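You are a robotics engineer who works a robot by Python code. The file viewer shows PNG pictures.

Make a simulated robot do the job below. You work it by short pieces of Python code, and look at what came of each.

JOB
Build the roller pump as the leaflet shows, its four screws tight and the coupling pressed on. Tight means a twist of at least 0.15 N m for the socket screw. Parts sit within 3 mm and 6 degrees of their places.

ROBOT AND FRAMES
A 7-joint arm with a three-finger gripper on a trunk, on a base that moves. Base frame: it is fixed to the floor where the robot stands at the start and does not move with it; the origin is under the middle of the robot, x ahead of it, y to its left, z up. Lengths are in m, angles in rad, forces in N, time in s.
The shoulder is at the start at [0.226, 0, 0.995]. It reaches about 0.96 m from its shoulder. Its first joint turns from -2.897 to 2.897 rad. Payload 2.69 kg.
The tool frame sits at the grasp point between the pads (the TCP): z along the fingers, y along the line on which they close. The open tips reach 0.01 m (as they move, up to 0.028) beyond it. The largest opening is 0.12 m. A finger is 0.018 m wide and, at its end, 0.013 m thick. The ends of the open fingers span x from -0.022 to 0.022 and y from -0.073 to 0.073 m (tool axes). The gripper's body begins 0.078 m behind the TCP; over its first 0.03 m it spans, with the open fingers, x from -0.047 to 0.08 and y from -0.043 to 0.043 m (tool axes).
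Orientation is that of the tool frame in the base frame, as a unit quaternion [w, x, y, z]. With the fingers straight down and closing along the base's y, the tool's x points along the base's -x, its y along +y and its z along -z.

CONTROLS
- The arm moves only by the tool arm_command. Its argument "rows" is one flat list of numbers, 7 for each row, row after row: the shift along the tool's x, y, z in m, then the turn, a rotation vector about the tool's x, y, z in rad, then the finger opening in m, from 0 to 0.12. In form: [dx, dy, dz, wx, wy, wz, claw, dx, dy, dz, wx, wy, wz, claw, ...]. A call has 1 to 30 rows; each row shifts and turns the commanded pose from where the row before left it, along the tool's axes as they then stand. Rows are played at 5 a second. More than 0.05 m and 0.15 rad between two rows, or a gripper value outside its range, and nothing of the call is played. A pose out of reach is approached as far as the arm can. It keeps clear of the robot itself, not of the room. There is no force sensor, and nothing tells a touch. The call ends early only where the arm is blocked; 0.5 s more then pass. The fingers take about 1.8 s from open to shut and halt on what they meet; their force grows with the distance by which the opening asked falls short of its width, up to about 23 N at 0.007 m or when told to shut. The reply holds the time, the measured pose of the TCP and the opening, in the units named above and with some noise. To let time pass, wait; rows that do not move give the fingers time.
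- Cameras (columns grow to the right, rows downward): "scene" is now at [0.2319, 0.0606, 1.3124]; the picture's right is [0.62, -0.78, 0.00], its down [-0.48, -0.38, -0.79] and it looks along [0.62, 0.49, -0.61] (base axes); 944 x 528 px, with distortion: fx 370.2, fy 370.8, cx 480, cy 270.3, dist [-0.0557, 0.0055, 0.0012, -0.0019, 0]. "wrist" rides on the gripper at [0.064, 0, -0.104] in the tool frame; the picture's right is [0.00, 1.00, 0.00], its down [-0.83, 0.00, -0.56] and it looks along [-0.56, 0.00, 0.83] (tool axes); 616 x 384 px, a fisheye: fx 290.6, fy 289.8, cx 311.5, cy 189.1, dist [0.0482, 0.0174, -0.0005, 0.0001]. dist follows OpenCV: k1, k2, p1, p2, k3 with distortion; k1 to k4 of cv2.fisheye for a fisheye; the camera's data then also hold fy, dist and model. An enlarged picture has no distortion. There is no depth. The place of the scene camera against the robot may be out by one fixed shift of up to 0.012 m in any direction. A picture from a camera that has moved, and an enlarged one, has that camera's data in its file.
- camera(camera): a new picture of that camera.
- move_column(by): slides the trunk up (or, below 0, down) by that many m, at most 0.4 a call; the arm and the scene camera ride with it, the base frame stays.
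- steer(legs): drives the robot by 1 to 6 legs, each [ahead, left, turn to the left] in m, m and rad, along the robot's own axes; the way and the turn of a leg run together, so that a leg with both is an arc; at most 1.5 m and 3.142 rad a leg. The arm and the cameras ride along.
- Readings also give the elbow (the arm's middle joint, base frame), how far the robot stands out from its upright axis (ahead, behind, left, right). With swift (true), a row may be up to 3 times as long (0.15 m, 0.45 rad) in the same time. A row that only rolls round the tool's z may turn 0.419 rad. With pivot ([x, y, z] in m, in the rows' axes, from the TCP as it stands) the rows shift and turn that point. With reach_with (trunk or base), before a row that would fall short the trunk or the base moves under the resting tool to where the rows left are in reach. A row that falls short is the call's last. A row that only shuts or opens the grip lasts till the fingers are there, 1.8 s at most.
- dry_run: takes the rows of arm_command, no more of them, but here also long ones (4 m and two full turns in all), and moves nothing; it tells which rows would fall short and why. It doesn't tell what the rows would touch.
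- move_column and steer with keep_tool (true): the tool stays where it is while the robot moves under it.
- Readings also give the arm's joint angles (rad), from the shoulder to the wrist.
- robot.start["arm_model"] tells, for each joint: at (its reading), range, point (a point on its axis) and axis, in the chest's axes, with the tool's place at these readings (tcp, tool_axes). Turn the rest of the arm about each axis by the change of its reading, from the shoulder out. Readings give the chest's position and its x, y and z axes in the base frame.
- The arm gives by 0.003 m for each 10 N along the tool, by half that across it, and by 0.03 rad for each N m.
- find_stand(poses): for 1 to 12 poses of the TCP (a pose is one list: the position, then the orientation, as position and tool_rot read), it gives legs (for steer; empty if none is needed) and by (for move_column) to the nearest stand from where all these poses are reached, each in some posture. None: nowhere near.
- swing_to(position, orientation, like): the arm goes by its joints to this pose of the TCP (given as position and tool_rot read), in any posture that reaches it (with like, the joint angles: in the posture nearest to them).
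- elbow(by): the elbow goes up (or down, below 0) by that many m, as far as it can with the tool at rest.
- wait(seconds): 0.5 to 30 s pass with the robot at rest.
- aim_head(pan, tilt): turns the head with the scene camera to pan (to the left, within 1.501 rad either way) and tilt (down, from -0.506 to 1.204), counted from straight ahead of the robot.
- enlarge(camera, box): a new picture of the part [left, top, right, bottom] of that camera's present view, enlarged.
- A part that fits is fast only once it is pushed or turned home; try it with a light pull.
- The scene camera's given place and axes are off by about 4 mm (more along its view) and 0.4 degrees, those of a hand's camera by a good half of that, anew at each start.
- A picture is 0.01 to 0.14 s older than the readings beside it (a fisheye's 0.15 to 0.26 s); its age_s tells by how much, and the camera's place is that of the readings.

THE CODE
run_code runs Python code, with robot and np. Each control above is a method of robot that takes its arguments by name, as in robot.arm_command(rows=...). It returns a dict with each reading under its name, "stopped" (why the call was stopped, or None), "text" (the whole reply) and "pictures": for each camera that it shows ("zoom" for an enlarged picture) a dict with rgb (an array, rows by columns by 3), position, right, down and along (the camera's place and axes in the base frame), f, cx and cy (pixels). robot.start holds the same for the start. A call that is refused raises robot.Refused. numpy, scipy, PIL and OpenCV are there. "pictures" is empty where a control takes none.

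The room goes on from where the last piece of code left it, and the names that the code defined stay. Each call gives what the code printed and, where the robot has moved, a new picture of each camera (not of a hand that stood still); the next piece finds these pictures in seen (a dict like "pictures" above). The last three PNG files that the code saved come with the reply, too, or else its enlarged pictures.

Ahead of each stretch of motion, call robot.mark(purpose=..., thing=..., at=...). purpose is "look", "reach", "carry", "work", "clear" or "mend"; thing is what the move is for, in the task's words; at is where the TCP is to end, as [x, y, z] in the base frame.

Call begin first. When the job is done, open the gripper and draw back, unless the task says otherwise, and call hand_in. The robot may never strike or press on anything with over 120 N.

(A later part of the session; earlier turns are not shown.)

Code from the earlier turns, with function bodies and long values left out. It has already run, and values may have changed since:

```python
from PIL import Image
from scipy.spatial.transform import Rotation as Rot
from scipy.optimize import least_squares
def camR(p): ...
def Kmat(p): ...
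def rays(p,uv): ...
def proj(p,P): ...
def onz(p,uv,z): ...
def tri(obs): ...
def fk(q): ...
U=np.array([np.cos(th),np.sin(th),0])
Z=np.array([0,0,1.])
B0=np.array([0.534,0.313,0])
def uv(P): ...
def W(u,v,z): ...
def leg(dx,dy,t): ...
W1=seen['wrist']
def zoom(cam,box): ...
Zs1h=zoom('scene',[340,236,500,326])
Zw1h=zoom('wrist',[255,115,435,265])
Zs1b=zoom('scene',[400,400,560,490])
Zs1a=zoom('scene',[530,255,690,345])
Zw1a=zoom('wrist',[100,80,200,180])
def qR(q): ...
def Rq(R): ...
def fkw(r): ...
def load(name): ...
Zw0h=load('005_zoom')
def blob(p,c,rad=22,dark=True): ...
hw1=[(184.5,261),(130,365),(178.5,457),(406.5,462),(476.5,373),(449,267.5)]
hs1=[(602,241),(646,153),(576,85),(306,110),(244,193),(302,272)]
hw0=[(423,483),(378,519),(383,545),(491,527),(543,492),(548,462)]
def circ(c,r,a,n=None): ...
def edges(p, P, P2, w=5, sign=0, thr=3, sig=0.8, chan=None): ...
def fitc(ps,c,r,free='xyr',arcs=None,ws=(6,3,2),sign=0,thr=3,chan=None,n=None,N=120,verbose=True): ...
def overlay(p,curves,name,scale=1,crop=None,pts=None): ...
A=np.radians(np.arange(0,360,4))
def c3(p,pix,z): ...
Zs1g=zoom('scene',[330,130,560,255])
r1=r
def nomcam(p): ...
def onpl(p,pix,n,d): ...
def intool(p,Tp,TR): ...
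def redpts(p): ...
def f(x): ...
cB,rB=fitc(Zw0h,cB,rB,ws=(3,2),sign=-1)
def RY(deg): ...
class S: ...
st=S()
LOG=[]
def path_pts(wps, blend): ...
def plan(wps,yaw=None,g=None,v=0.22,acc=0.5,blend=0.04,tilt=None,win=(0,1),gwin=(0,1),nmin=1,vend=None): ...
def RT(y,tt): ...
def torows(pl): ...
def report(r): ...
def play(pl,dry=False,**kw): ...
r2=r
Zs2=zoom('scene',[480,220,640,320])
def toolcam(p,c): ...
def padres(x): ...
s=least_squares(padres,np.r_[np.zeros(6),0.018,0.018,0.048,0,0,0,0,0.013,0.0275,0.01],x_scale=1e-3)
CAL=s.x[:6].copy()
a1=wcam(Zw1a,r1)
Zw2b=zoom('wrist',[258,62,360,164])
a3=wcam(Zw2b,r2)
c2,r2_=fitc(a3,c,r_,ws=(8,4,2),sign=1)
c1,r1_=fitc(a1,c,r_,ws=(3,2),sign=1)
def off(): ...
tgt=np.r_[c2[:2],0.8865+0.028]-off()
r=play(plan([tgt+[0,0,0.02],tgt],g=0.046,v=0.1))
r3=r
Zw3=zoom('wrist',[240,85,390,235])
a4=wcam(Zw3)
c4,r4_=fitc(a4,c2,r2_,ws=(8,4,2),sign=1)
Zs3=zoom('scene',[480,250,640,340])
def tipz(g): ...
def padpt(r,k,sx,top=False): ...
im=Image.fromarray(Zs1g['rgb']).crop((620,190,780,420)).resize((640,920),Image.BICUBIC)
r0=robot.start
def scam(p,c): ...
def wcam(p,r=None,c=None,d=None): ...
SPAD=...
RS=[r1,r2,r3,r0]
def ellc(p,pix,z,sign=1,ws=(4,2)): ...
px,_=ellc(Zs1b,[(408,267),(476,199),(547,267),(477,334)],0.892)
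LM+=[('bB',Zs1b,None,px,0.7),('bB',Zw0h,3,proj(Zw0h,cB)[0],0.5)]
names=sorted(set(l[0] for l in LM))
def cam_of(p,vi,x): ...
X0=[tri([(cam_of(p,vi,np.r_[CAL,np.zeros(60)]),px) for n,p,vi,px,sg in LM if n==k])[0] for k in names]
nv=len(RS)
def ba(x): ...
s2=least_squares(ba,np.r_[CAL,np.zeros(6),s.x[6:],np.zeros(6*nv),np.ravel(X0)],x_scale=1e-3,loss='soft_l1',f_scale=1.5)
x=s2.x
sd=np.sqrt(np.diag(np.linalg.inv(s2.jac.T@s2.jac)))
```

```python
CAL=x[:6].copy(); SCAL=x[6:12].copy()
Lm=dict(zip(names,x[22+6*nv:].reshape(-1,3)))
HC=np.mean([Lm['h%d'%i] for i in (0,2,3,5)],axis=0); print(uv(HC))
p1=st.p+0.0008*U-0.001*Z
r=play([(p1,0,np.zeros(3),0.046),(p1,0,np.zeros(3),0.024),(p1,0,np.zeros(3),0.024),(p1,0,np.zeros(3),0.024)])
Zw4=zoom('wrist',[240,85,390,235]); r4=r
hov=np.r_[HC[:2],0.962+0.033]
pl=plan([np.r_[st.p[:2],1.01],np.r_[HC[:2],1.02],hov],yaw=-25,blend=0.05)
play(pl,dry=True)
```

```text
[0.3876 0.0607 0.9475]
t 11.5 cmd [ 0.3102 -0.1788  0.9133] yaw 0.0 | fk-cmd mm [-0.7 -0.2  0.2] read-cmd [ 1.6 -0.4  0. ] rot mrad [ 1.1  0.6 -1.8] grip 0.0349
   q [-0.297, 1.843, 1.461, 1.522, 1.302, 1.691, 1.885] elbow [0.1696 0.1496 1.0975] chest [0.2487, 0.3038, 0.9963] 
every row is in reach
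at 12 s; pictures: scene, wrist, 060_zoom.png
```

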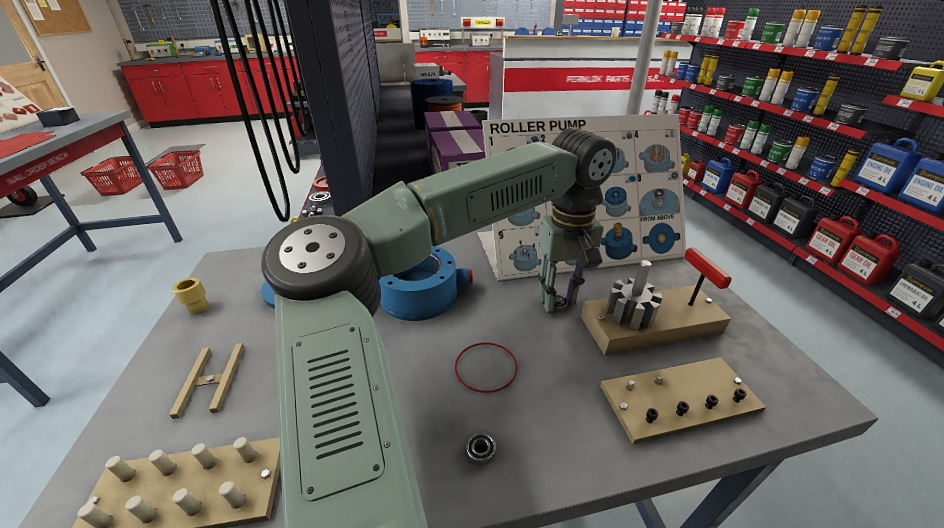

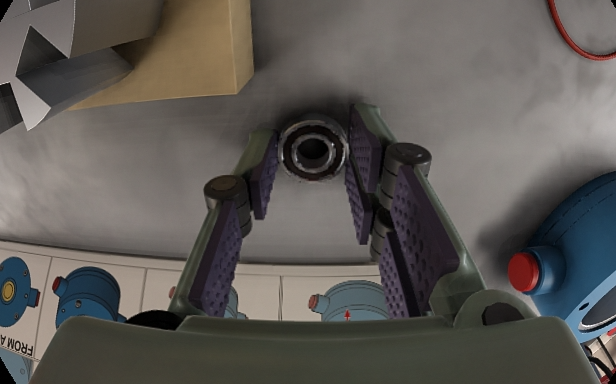

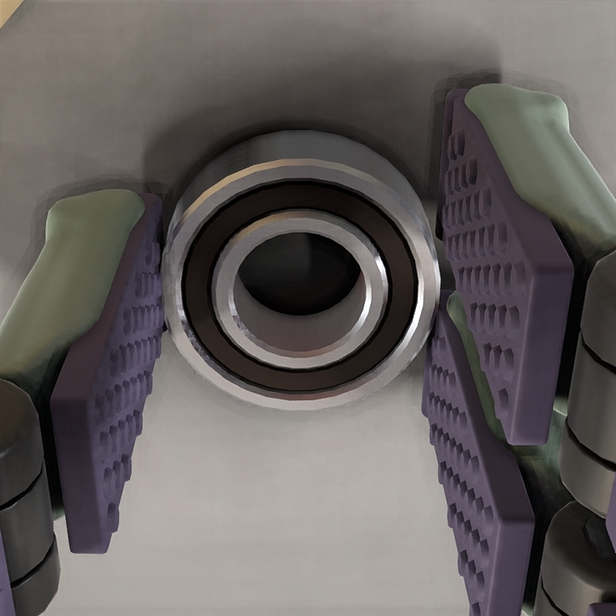

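```python
robot.mark(purpose='carry',thing='bearing',at=[HC[0],HC[1],0.931])
r=play(pl); r5=r
Zw5=zoom('wrist',[240,85,390,235]); Zw5b=zoom('wrist',[180,20,440,280]); Zs5=zoom('scene',[340,215,500,325])
```

```text
t 14.2 cmd [0.3876 0.0607 0.995 ] yaw -25.0 | fk-cmd mm [-0.9 -1.3  1.2] read-cmd [-0.2  0.9 -0.6] rot mrad [-1.9 -1.  -0.2] grip 0.0349
   q [-0.67, 1.866, 1.299, 1.344, 1.33, 1.89, 2.822] elbow [0.1172 0.2683 1.1072] chest [0.2488, 0.3039, 0.9962]
at 14 s; pictures: scene, wrist, 064_zoom.png, 065_zoom.png, 066_zoom.png
```

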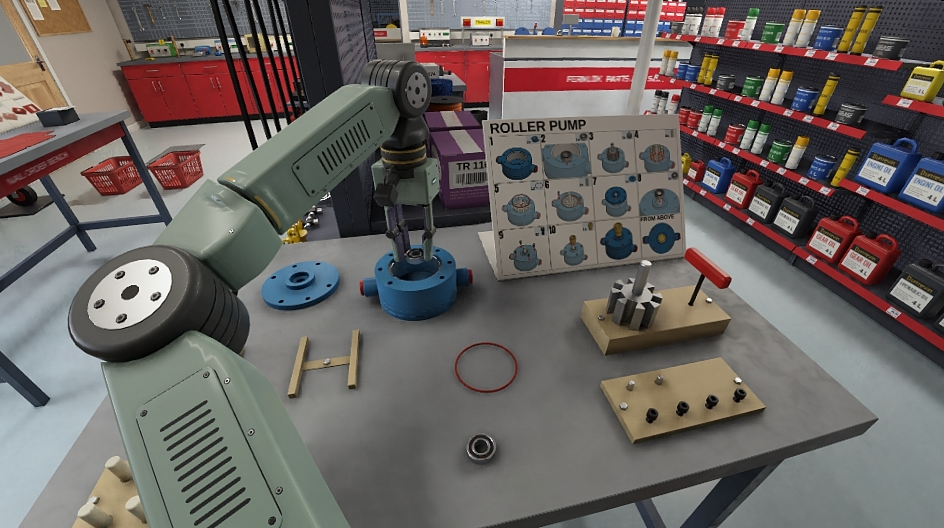

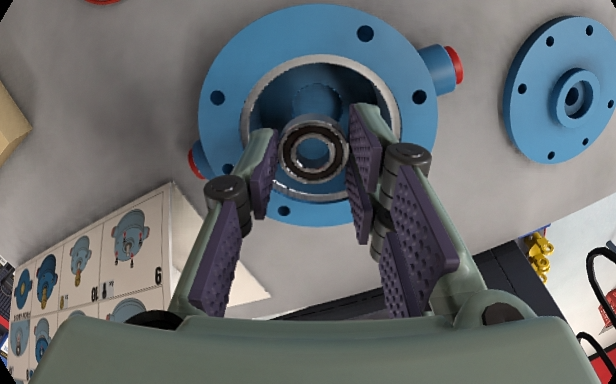

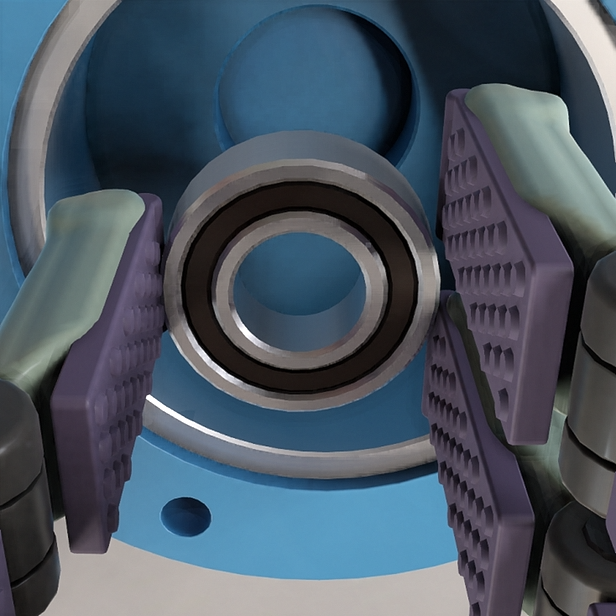

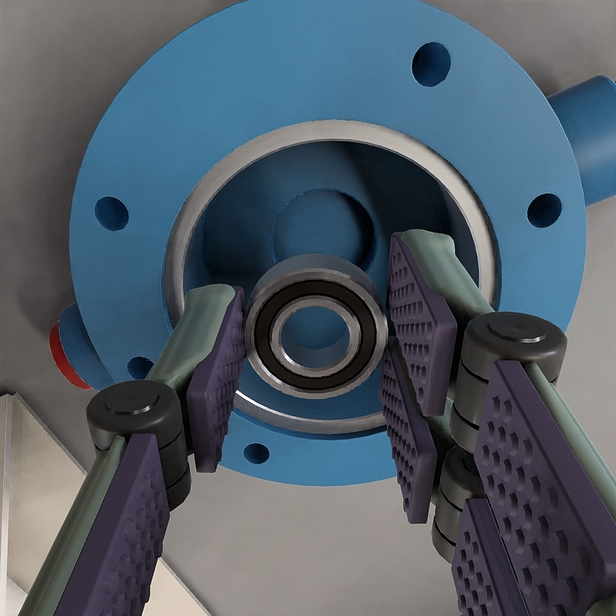

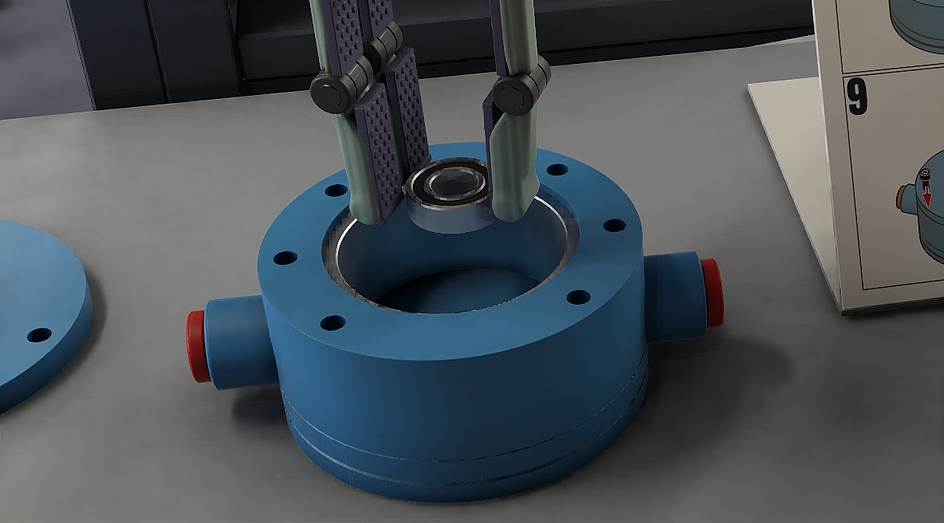

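```python
def hfit(p,c,R=0.0695,free='xyr',arcs=None,ws=(8,4,2)):
    return fitc(p,c,R,free=free,arcs=arcs,ws=ws,chan=[-1,0,1],thr=2,sign=-1)
b5=wcam(Zw5b,r5); hfit(b5,HC)
rr=robot.wait(seconds=0.5); st.r=rr; report(rr); r5b=rr
Zw5c=zoom('wrist',[180,0,440,260]); Zw5d=zoom('wrist',[240,60,390,210])
b5=wcam(Zw5c,rr); hc,hr=hfit(b5,HC)
b=wcam(Zw5d,rr); Tp,TR=fkw(rr)
cb,rb=fitc(b,Tp-[0,0,0.022],0.0148,ws=(10,5,2),sign=1); print('bearing in tool',TR.T@(cb-Tp))
cb,rb=fitc(b,cb,0.0148,free='xyz',ws=(4,2),sign=1); print('bearing in tool',TR.T@(cb-Tp))
overlay(b,[circ(cb,rb,A),circ(np.r_[hc[:2],0.902],0.018,A),circ(np.r_[hc[:2],0.892],0.0177,A)],'a.png',1.5)
```

```text
uvz [0.3894 0.0616 0.9475] r 0.06943 n 72 med 0.22 inl 1.00
t 14.7 cmd [0.3876 0.0607 0.995 ] yaw -25.0 | fk-cmd mm [-0.9 -1.1  0.9] read-cmd [-0.2  0.3  0. ] rot mrad [-1.1 -0.4  0.1] grip 0.0349
   q [-0.67, 1.866, 1.3, 1.344, 1.33, 1.89, 2.822] elbow [0.1172 0.2683 1.1072] chest [0.2488, 0.3039, 0.9962] 
uvz [0.3895 0.0618 0.9475] r 0.06952 n 84 med 0.14 inl 0.99
uvz [0.3876 0.0592 0.9739] r 0.01459 n 120 med 0.12 inl 1.00
bearing in tool [-0.001  0.     0.022]
uvz [0.3884 0.0588 0.9721] r 0.01480 n 120 med 0.12 inl 1.00
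bearing in tool [-0.0019  0.      0.0238]
at 15 s; pictures: scene, wrist, a.png
```

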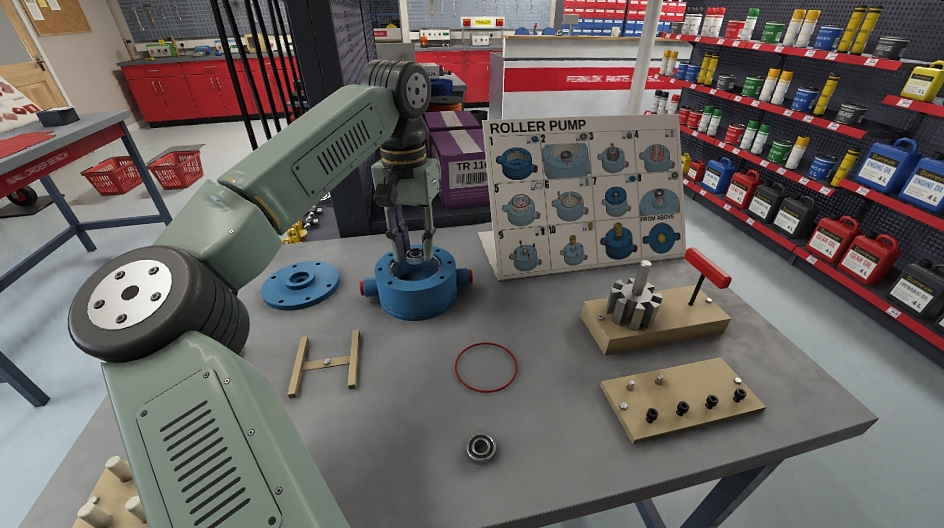

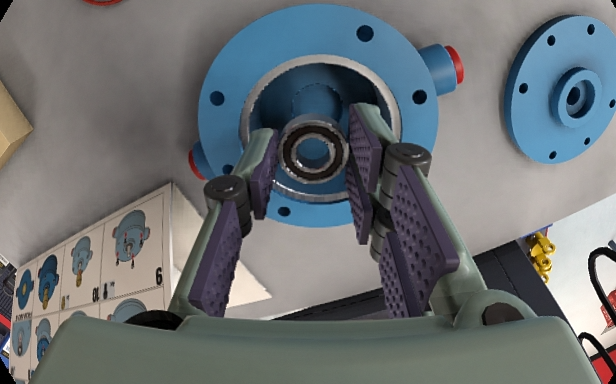

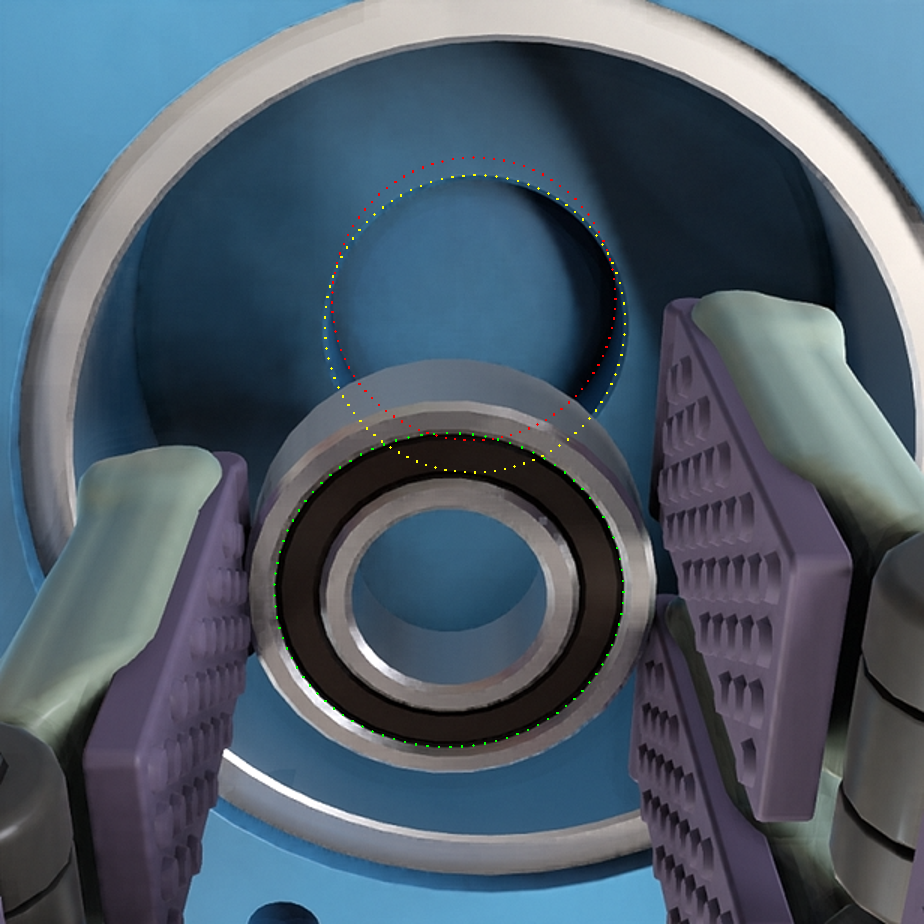

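```python
def hold(n=1,g=None): return [(st.p.copy(),st.yaw,st.tilt.copy(),st.g if g is None else g)]*n
def go(wps,settle=1,**kw):
    pl=plan(wps,**kw); return play(pl+[pl[-1]]*settle)
BT=np.array([-0.001,0,0.022])
d=hc-(Tp+TR@BT); d[2]=0; print(uv(B0+d))
t=st.p+d; r=go([t-[0,0,0.015],np.r_[t[:2],0.943]],v=0.08,blend=0.01); r6=r
Zw6=zoom('wrist',[160,0,460,300]); Zw6b=zoom('wrist',[240,70,390,220]); Zs6=zoom('scene',[340,215,500,325])
b6=wcam(Zw6); hc6,hr6=hfit(b6,hc); Tp,TR=fkw(r)
b=wcam(Zw6b); cb,rb=fitc(b,Tp+TR@BT,0.0146,ws=(6,4,2),sign=1)
overlay(b,[circ(cb,rb,A),circ(np.r_[hc6[:2],0.902],0.018,A)],'a.png',1.5)
```

```text
[0.0019 0.0027 0.    ]
t 16.0 cmd [0.3895 0.0634 0.943 ] yaw -25.0 | fk-cmd mm [ 0.4 -0.3 -0.7] read-cmd [ 1.9  1.  -0.5] rot mrad [-1.6  0.1  0.6] grip 0.0349
   q [-0.7, 1.791, 1.347, 1.421, 1.379, 1.819, 2.805] elbow [0.1177 0.2808 1.0817] chest [0.2488, 0.3039, 0.9962] 
uvz [0.3878 0.0634 0.9475] r 0.06719 n 92 med 0.20 inl 0.98
uvz [0.3907 0.0626 0.9203] r 0.01458 n 120 med 0.14 inl 1.00
at 16 s; pictures: scene, wrist, a.png
```

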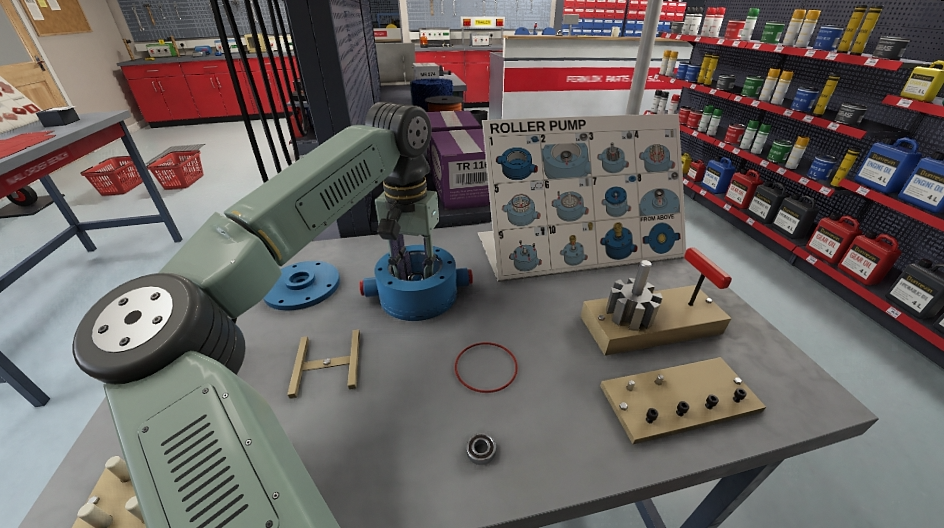

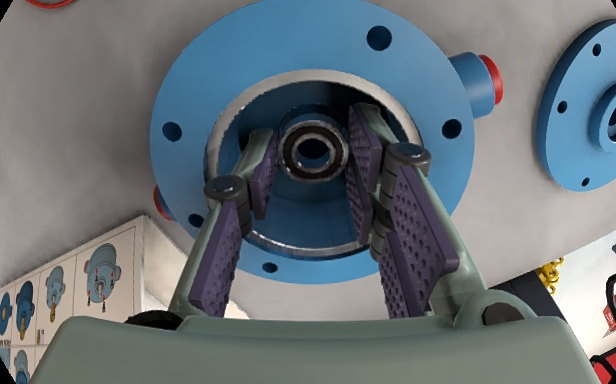

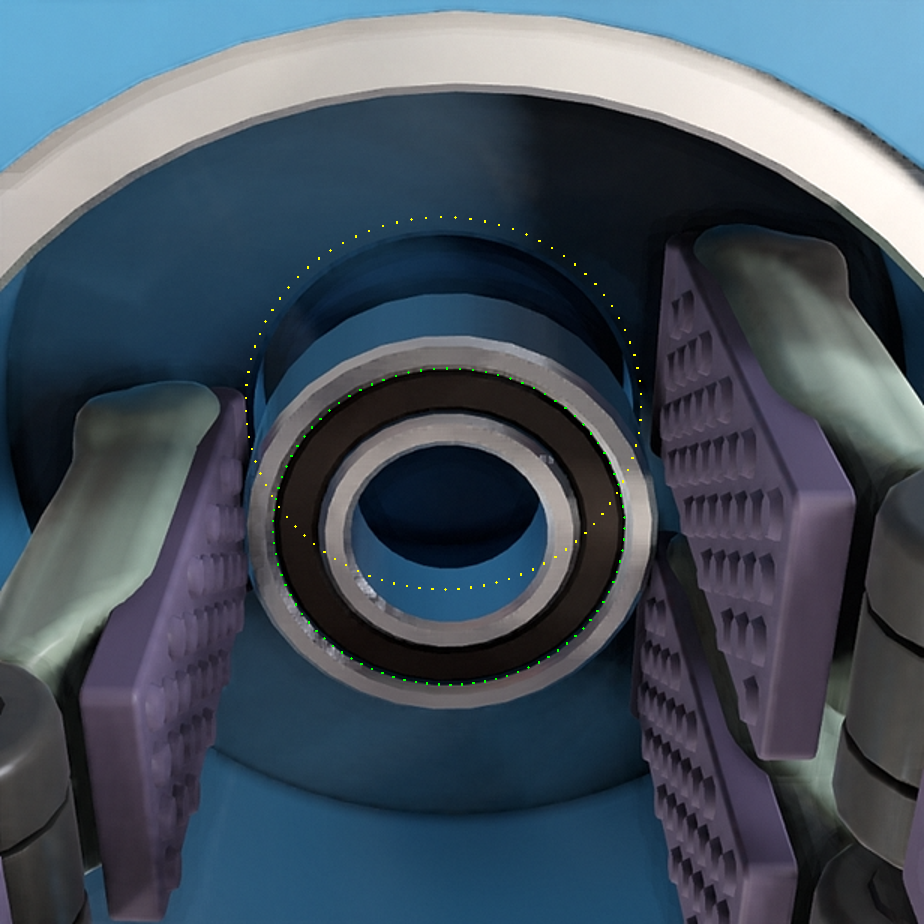

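```python
def settle():
    rr=robot.wait(seconds=0.5); st.r=rr; report(rr); LOG.append((st.p.copy(),st.R.copy(),{k:v for k,v in rr.items() if k!='pictures'})); return rr
r6=settle()
Zw6=zoom('wrist',[160,0,460,300]); Zw6b=zoom('wrist',[240,70,390,220]); Zs6=zoom('scene',[340,215,500,325])
b6=wcam(Zw6); hc6,hr6=hfit(b6,hc); Tp,TR=fkw(r6)
b=wcam(Zw6b); cb,rb=fitc(b,Tp+TR@BT,0.0146,ws=(6,4,2),sign=1)
overlay(b,[circ(cb,rb,A),circ(np.r_[hc6[:2],0.902],0.018,A)],'a.png',1.5)
```

```text
t 16.5 cmd [0.3895 0.0634 0.943 ] yaw -25.0 | fk-cmd mm [ 0.4 -0.3 -0.6] read-cmd [ 1.9  0.9 -0.3] rot mrad [-1.6 -0.   0.6] grip 0.0349
   q [-0.7, 1.791, 1.347, 1.421, 1.379, 1.819, 2.805] elbow [0.116  0.2797 1.0818] chest [0.2488, 0.3039, 0.9962] 
uvz [0.3892 0.0625 0.9475] r 0.06893 n 88 med 0.19 inl 1.00
uvz [0.3907 0.0626 0.9204] r 0.01458 n 120 med 0.14 inl 1.00
at 17 s; pictures: scene, wrist, a.png
```

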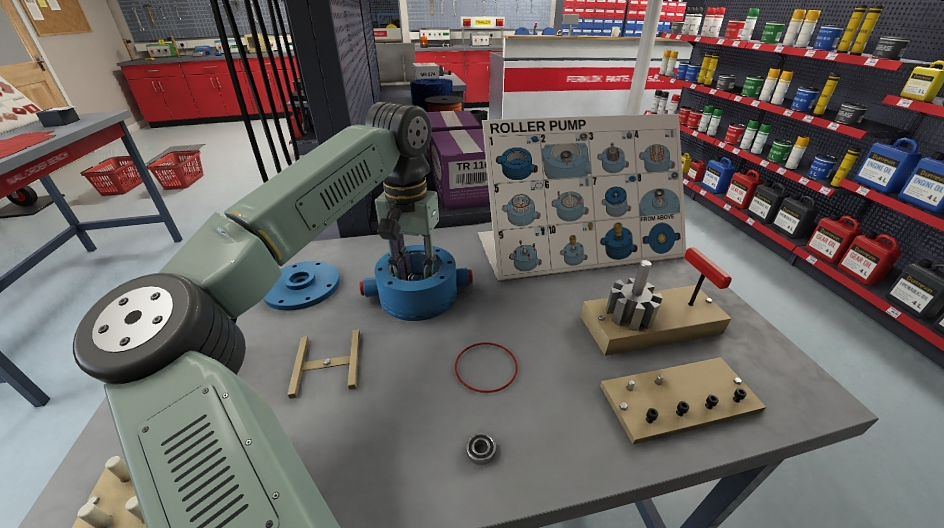

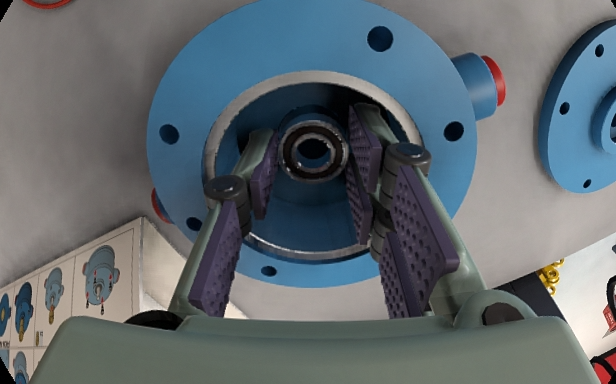

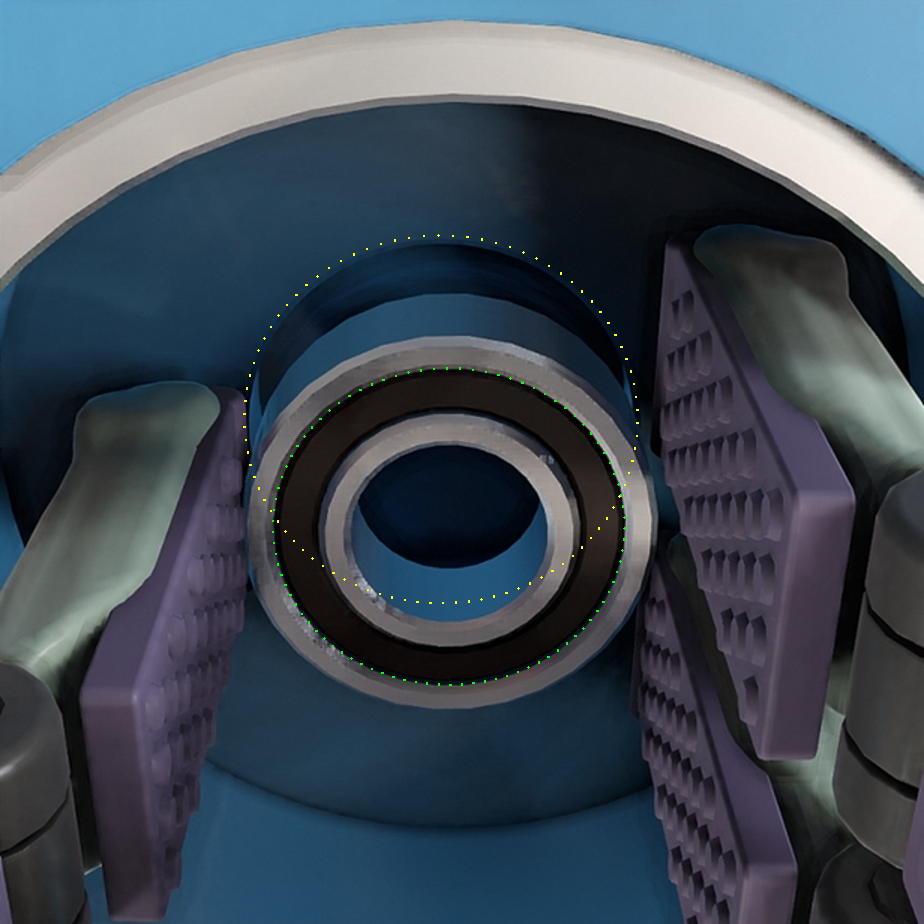

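```python
hc6,_=hfit(b6,hc6,0.07,free='xyz',ws=(8,4,2))
pc,pr=fitc(b,np.r_[hc6[:2],0.900],0.0178,free='zr',arcs=[(90,220)],ws=(6,3,2),sign=1,thr=0.5)
d=hc6-cb; d[2]=0; print(uv(B0+d))
t=st.p+d
r=go([t-[0,0,0.004],np.r_[t[:2],0.9298]],v=0.02,blend=0.002,settle=3); r7=r
Zw7=zoom('wrist',[240,70,390,220]); b=wcam(Zw7); Tp,TR=fkw(r)
cb,rb=fitc(b,Tp+TR@BT,0.0146,ws=(6,4,2),sign=1)
Zw7b=zoom('wrist',[130,0,500,340]); hc7,_=hfit(wcam(Zw7b),hc6,0.07,free='xyz')
```

```text
uvz [0.3901 0.0621 0.946 ] r 0.07000 n 88 med 0.19 inl 1.00
uvz [0.3901 0.0621 0.9005] r 0.01781 n 43 med 0.12 inl 1.00
[-0.0007 -0.0005  0.    ]
t 18.0 cmd [0.3888 0.0629 0.9298] yaw -25.0 | fk-cmd mm [-0.4 -0.8  1.3] read-cmd [0.8 0.4 0.2] rot mrad [ 0.2 -1.3  1.4] grip 0.0349
   q [-0.707, 1.777, 1.358, 1.445, 1.389, 1.803, 2.793] elbow [0.1154 0.2852 1.0735] chest [0.2488, 0.304, 0.9962] 
uvz [0.3891 0.0617 0.9091] r 0.01475 n 106 med 0.41 inl 0.71
uvz [0.3903 0.0617 0.9463] r 0.07000 n 94 med 0.20 inl 0.99
at 18 s; pictures: scene, wrist, 083_zoom.png, 084_zoom.png
```

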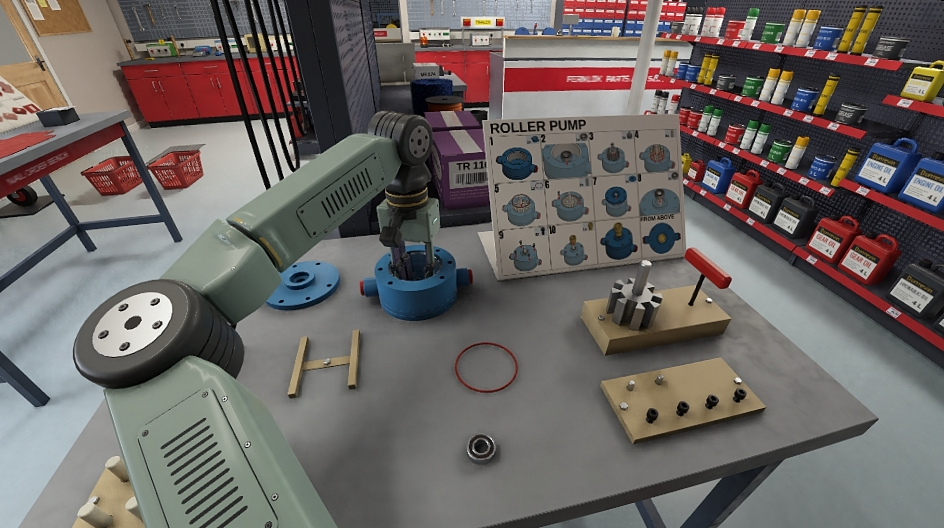

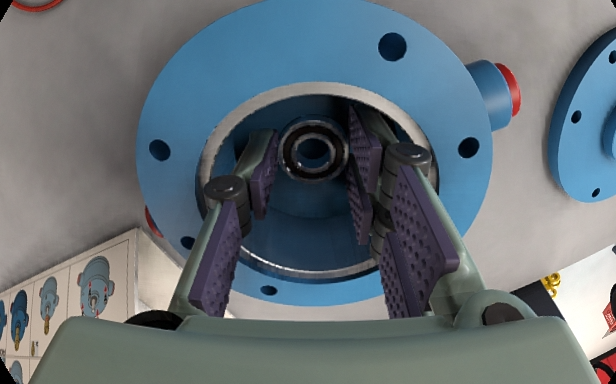

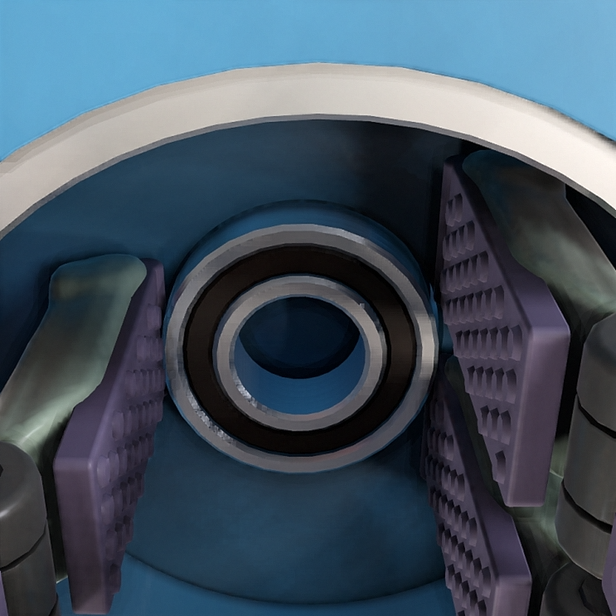

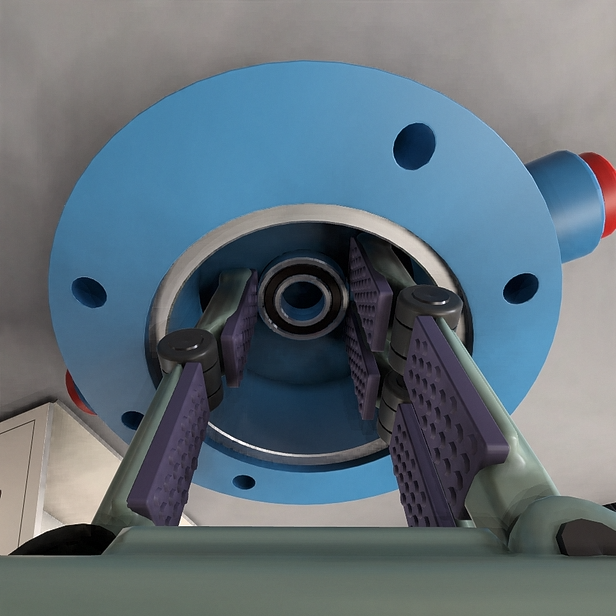

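```python
p1=st.p-[0,0,0.002]; z3=np.zeros(3)
r=play([(st.p-[0,0,0.001],-25,z3,0.024),(p1,-25,z3,0.024),(p1,-25,z3,0.024)])
r=play(hold(3,0.0385)); r8=r
Zw8=zoom('wrist',[240,70,390,220]); b=wcam(Zw8); Tp,TR=fkw(r)
```

```text
t 18.7 cmd [0.3888 0.0629 0.9278] yaw -25.0 | fk-cmd mm [-0.1 -0.8  3. ] read-cmd [0.  0.4 1. ] rot mrad [-1.2 -3.   1. ] grip 0.0349
   q [-0.707, 1.775, 1.358, 1.445, 1.391, 1.801, 2.794] elbow [0.1154 0.2852 1.0735] chest [0.2485, 0.3039, 0.9964] 
t 19.7 cmd [0.3888 0.0629 0.9278] yaw -25.0 | fk-cmd mm [-0.4 -0.7  2.8] read-cmd [-0.2  0.1  0.9] rot mrad [ 0.5 -1.5  0.8] grip 0.0384
   q [-0.707, 1.775, 1.358, 1.445, 1.391, 1.803, 2.794] elbow [0.1154 0.2852 1.0735] chest [0.2486, 0.3038, 0.9963]
at 20 s; pictures: scene, wrist, 088_zoom.png
```

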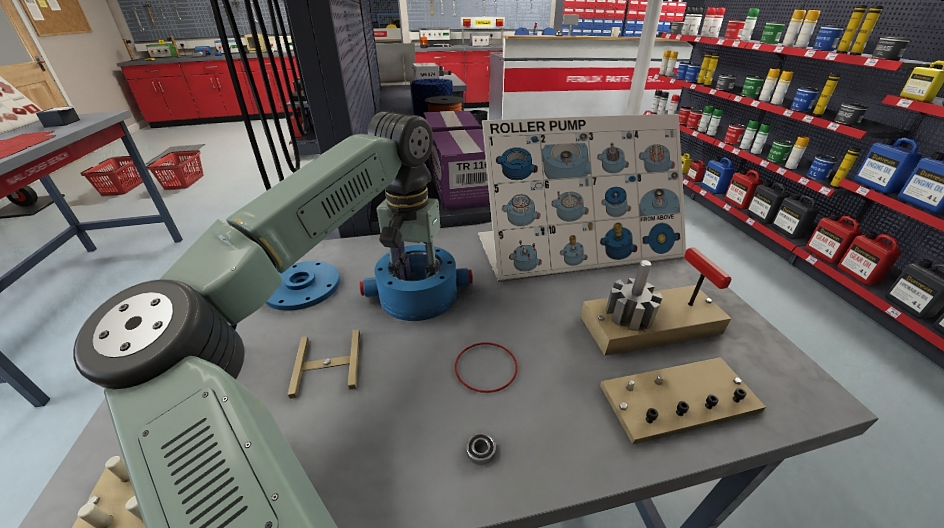

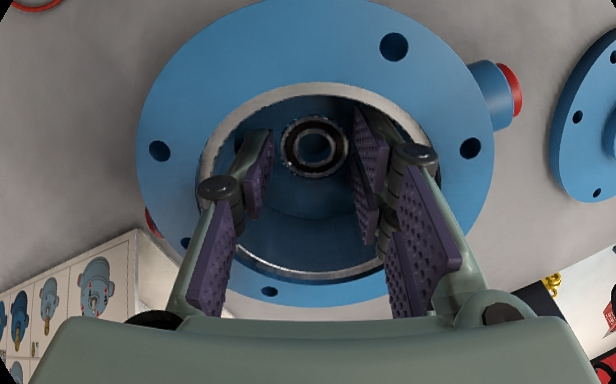

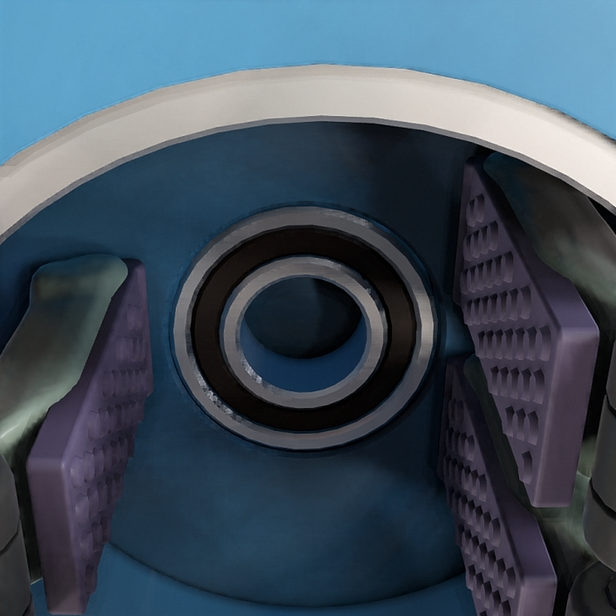

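```python
cb,rb=fitc(b,np.r_[hc7[:2],0.900],0.0146,free='xyz',ws=(8,4,2),sign=1,thr=1)
pc,pr=fitc(b,np.r_[hc7[:2],0.9005],0.0178,free='xyr',ws=(4,3,2),sign=1,thr=0.5)
Zw8b=zoom('wrist',[130,0,500,340]); hc8,_=hfit(wcam(Zw8b),hc6,0.07,free='xyz')
print(uv(Tp))
Zw8c=zoom('wrist',[262,98,364,200]); Zs8=zoom('scene',[360,215,470,290])
```

```text
uvz [0.3887 0.0625 0.904 ] r 0.01460 n 104 med 0.37 inl 0.75
uvz [0.3906 0.0619 0.9005] r 0.01789 n 93 med 0.15 inl 0.92
uvz [0.3903 0.0621 0.9465] r 0.07000 n 94 med 0.18 inl 0.98
[0.3884 0.0621 0.9306]
at 20 s; pictures: 090_zoom.png, 091_zoom.png, 092_zoom.png
```

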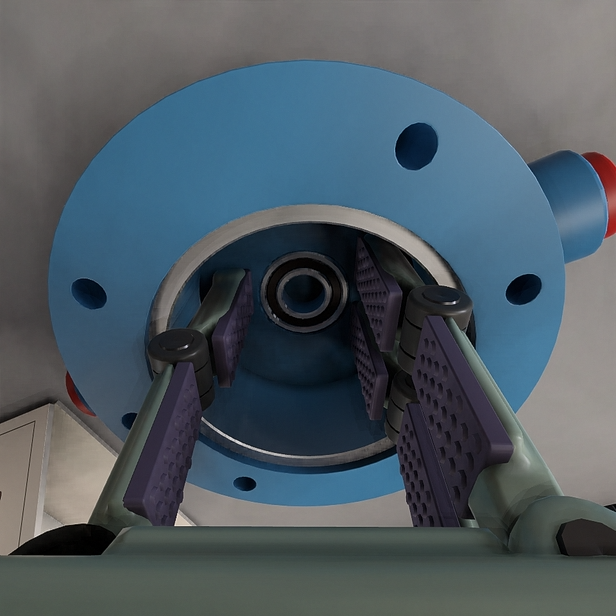

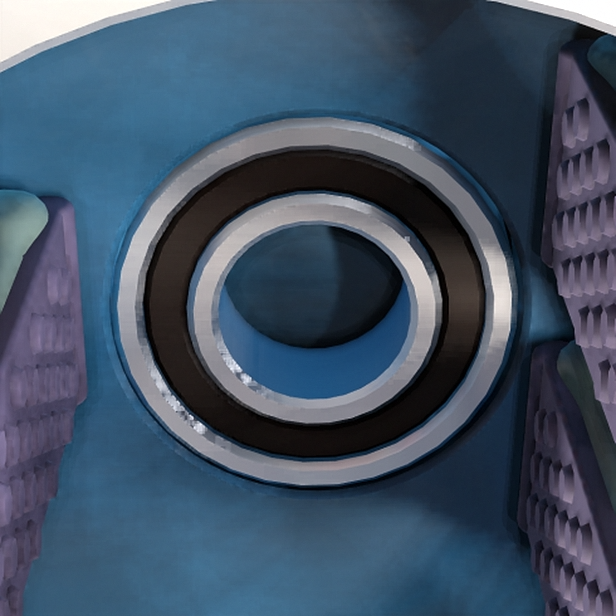

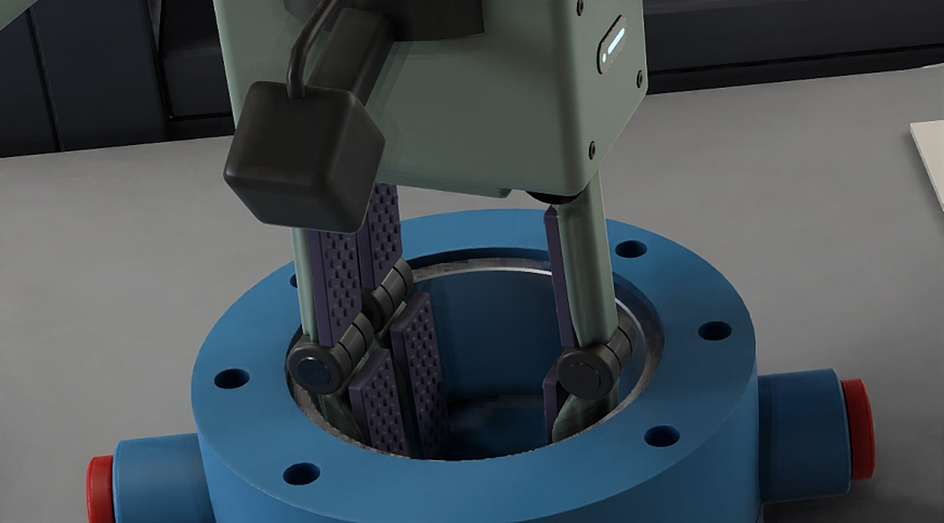

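```python
b=wcam(Zw8c)
c,r_=c3(b,[(146,307),(315,151),(484,307),(315,456)],0.9005); c,r_=fitc(b,c,r_,ws=(3,2),sign=1,thr=1)
c,r_=c3(b,[(189,310),(315,193),(442,310),(315,422)],0.9005); ci,ri=fitc(b,c,r_,ws=(3,2),sign=-1,thr=1)
bb=wcam(Zw6b,r6); T6,R6=fkw(r6); fitc(bb,T6+R6@BT,0.0107,ws=(8,3,2),sign=-1,thr=1)
c,r_=c3(b,[(112,310),(315,111),(315,490),(200,452)],0.9005); pc,pr=fitc(b,c,r_,ws=(3,2),sign=1,thr=0.5,chan=[0,0,1])
overlay(b,[circ(ci,ri,A),circ(pc,pr,A)],'a.png',1.5)
Zs8r=zoom('scene',[575,240,735,350])
```

```text
uvz [0.3903 0.0619 0.9005] r 0.01464 n 100 med 0.36 inl 0.78
uvz [0.3904 0.062  0.9005] r 0.01090 n 95 med 0.50 inl 0.71
uvz [0.3906 0.0626 0.9204] r 0.01074 n 108 med 0.43 inl 0.69
uvz [0.3905 0.0623 0.9005] r 0.01797 n 64 med 0.53 inl 0.56
at 20 s; pictures: a.png
```

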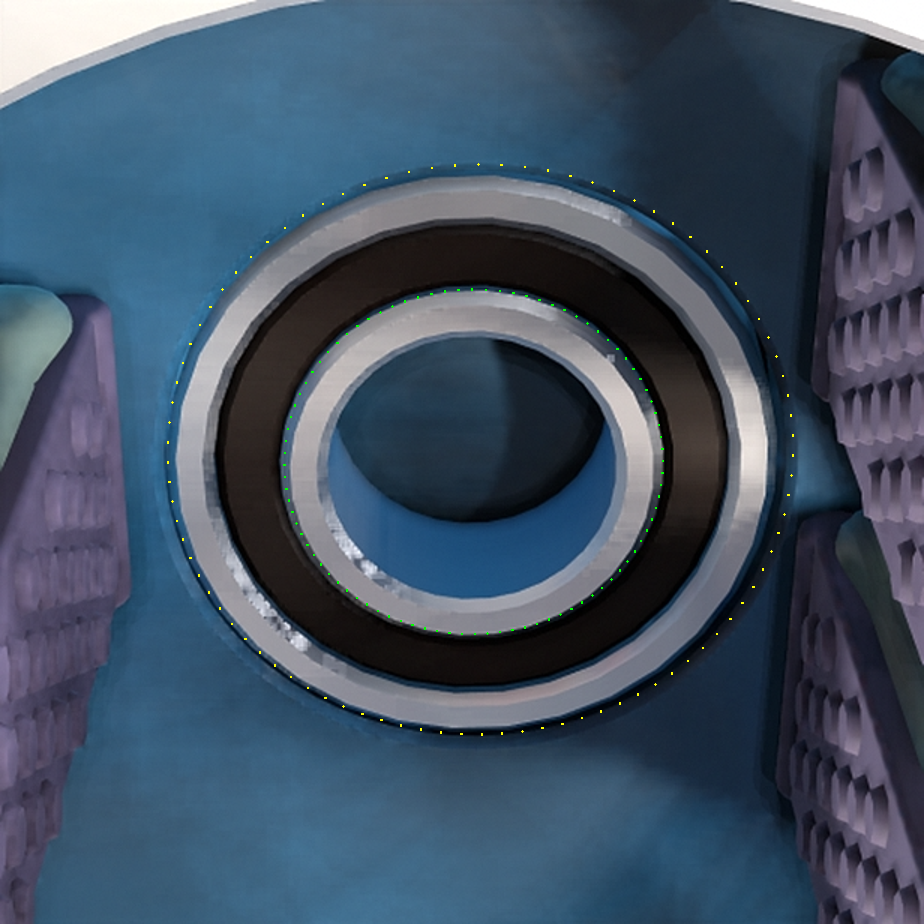

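```python
HC=np.array(hc8); HC[2]=0.9463
sA=scam(Zs1a,SCAL); w1=wcam(W1,r1)
Image.fromarray(W1['rgb']).crop((0,20,140,140)).resize((840,720),Image.BICUBIC).save('a.png')
Image.fromarray(Zs8r['rgb']).save('b.png')
print(proj(w1,onz(sA,[(677,47)],1.01)),proj(w1,onz(sA,[(677,47)],1.03)))
for z in (0.96,0.965,0.97,0.975):
    c,r_=c3(sA,[(490,157),(474,188),(510,254),(616,306),(672,313),(760,284),(773,252),(764,219),(728,183),(575,133)],z); print(z,uv(c),r_)
```

```text
[[  4.5297 114.6552]] [[-8.9832 93.4397]]
0.96 [ 0.2291 -0.2656  0.96  ] 0.037634134327205804
0.965 [ 0.2238 -0.261   0.965 ] 0.037101548869025516
0.97 [ 0.2185 -0.2564  0.97  ] 0.03656896341083357
0.975 [ 0.2131 -0.2518  0.975 ] 0.03603637795262728
at 20 s; pictures: a.png, b.png
```

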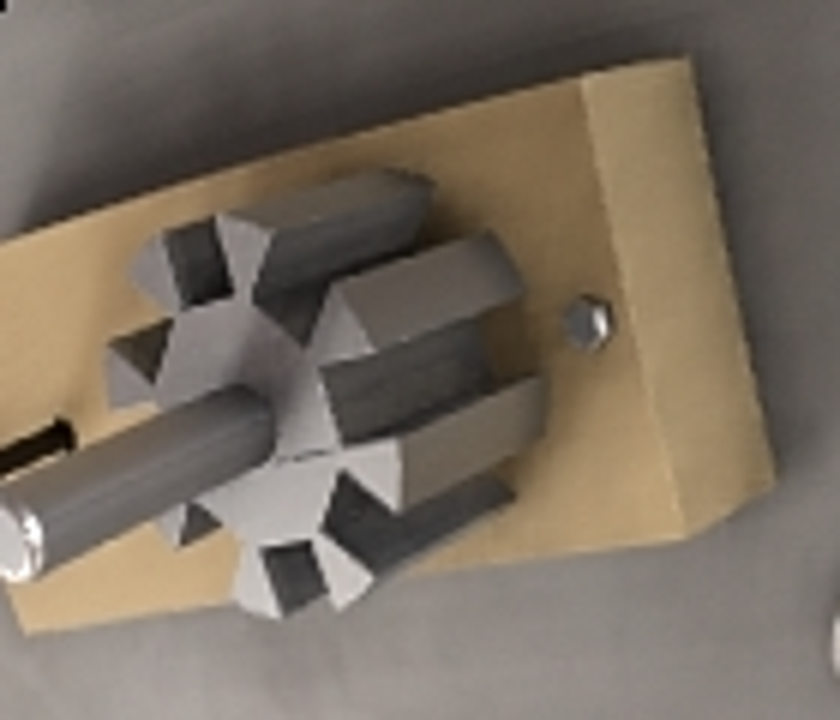

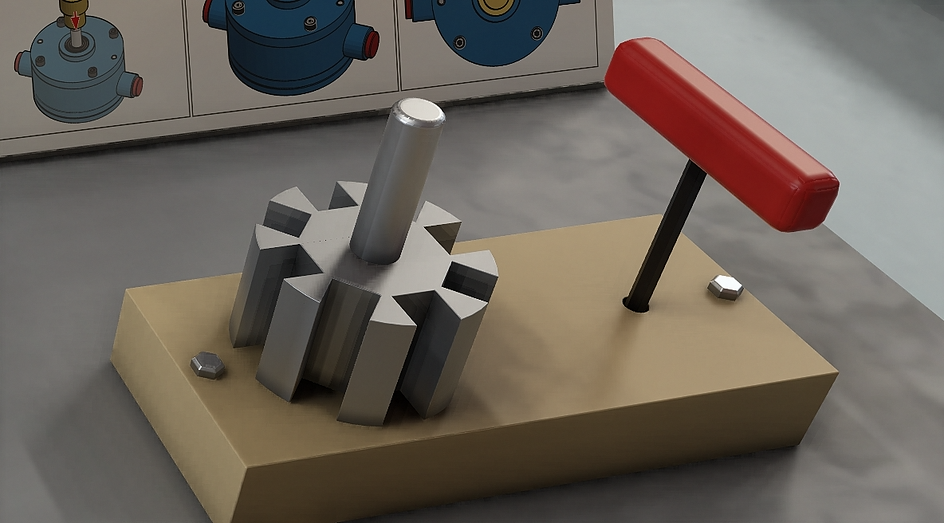

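```python
def w1px(x,y): return ((x+0.5)/6-0.5,20+(y+0.5)/6-0.5)
for n,a,b_ in [('shaft top',(677,47),w1px(8,540)),('tooth',(510,254),w1px(330,282)),('tooth',(527,213),w1px(340,448)),('block top corner',(314,267),w1px(683,537)),('block bottom',(295,356),w1px(775,487)),('block near',(462,488),w1px(582,73)),('bolt',(414,356),w1px(583,322))]:
    X,e=tri([(sA,a),(w1,b_)]); print(n,uv(X),e)
sR=scam(Zs8r,SCAL)
print(uv(onz(sR,[(419,112)],1.012)),uv(onz(sR,[(374,247)],0.957)))
```

```text
shaft top [ 0.2288 -0.2655  1.0155] [0.0001, 0.0001]
tooth [ 0.2061 -0.2176  0.9753] [0.0008, 0.0008]
tooth [ 0.2353 -0.2418  0.9612] [0.0005, 0.0005]
block top corner [ 0.2714 -0.2054  0.9183] [0.0004, 0.0004]
block bottom [ 0.273  -0.2067  0.882 ] [0.0006, 0.0006]
block near [ 0.1831 -0.2049  0.9178] [0.0, 0.0]
bolt [ 0.2271 -0.2132  0.9221] [0.0002, 0.0002]
[[ 0.2323 -0.2683  1.012 ]] [[ 0.2333 -0.2687  0.957 ]]
at 20 s; pictures: none, as the robot has not moved
```

```python
RO=W(0.229,-0.2655,0)
tg=RO+[0,0,1.003]
pl=plan([np.r_[st.p[:2],1.03],W(0.25,-0.2,1.085),RO+[0,0,1.075],tg],yaw=0,blend=[0.04,0.05,0.03],win=(0.25,0.8),v=0.2)
print(np.round([uv(p[0]) for p in pl],3).tolist())
play(pl,dry=True)
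```

```text
[[0.389, 0.063, 0.937], [0.389, 0.063, 0.963], [0.388, 0.062, 1.001], [0.379, 0.044, 1.031], [0.362, 0.012, 1.041], [0.345, -0.021, 1.047], [0.327, -0.054, 1.054], [0.31, -0.086, 1.061], [0.293, -0.119, 1.068], [0.275, -0.152, 1.075], [0.259, -0.185, 1.08], [0.244, -0.22, 1.081], [0.233, -0.254, 1.073], [0.229, -0.266, 1.039], [0.229, -0.266, 1.012], [0.229, -0.266, 1.003]]
every row is in reach
at 20 s; pictures: scene, wrist
```

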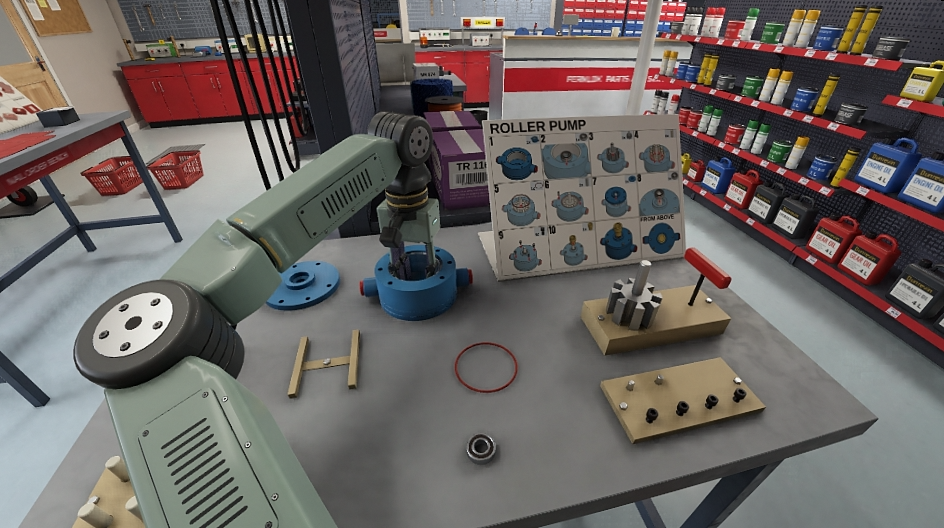

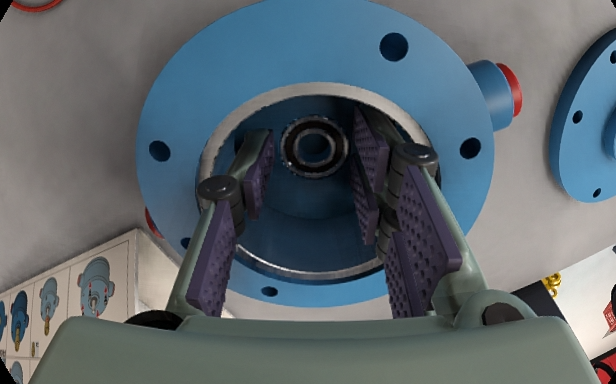

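```python
robot.mark(purpose='reach',thing='rotor',at=tg.tolist())
r=go([np.r_[st.p[:2],1.03],W(0.25,-0.2,1.085),RO+[0,0,1.08],tg],yaw=0,g=0.034,blend=[0.04,0.05,0.03],win=(0.25,0.8),v=0.2,acc=0.35,settle=3); r9=r
Zw9=zoom('wrist',[215,50,415,250]); Zs9=zoom('scene',[575,225,735,340])
```

```text
t 23.8 cmd [ 0.229  -0.2655  1.003 ] yaw 0.0 | fk-cmd mm [ 1.   0.4 -1.6] read-cmd [ 1.7 -0.5 -1.4] rot mrad [-0.3  5.2 -6.1] grip 0.0344
   q [-0.096, 2.033, 1.44, 1.454, 1.115, 1.74, 1.717] elbow [0.149  0.0769 1.1635] chest [0.2495, 0.3058, 0.9965]
at 24 s; pictures: scene, wrist, 097_zoom.png, 098_zoom.png
```

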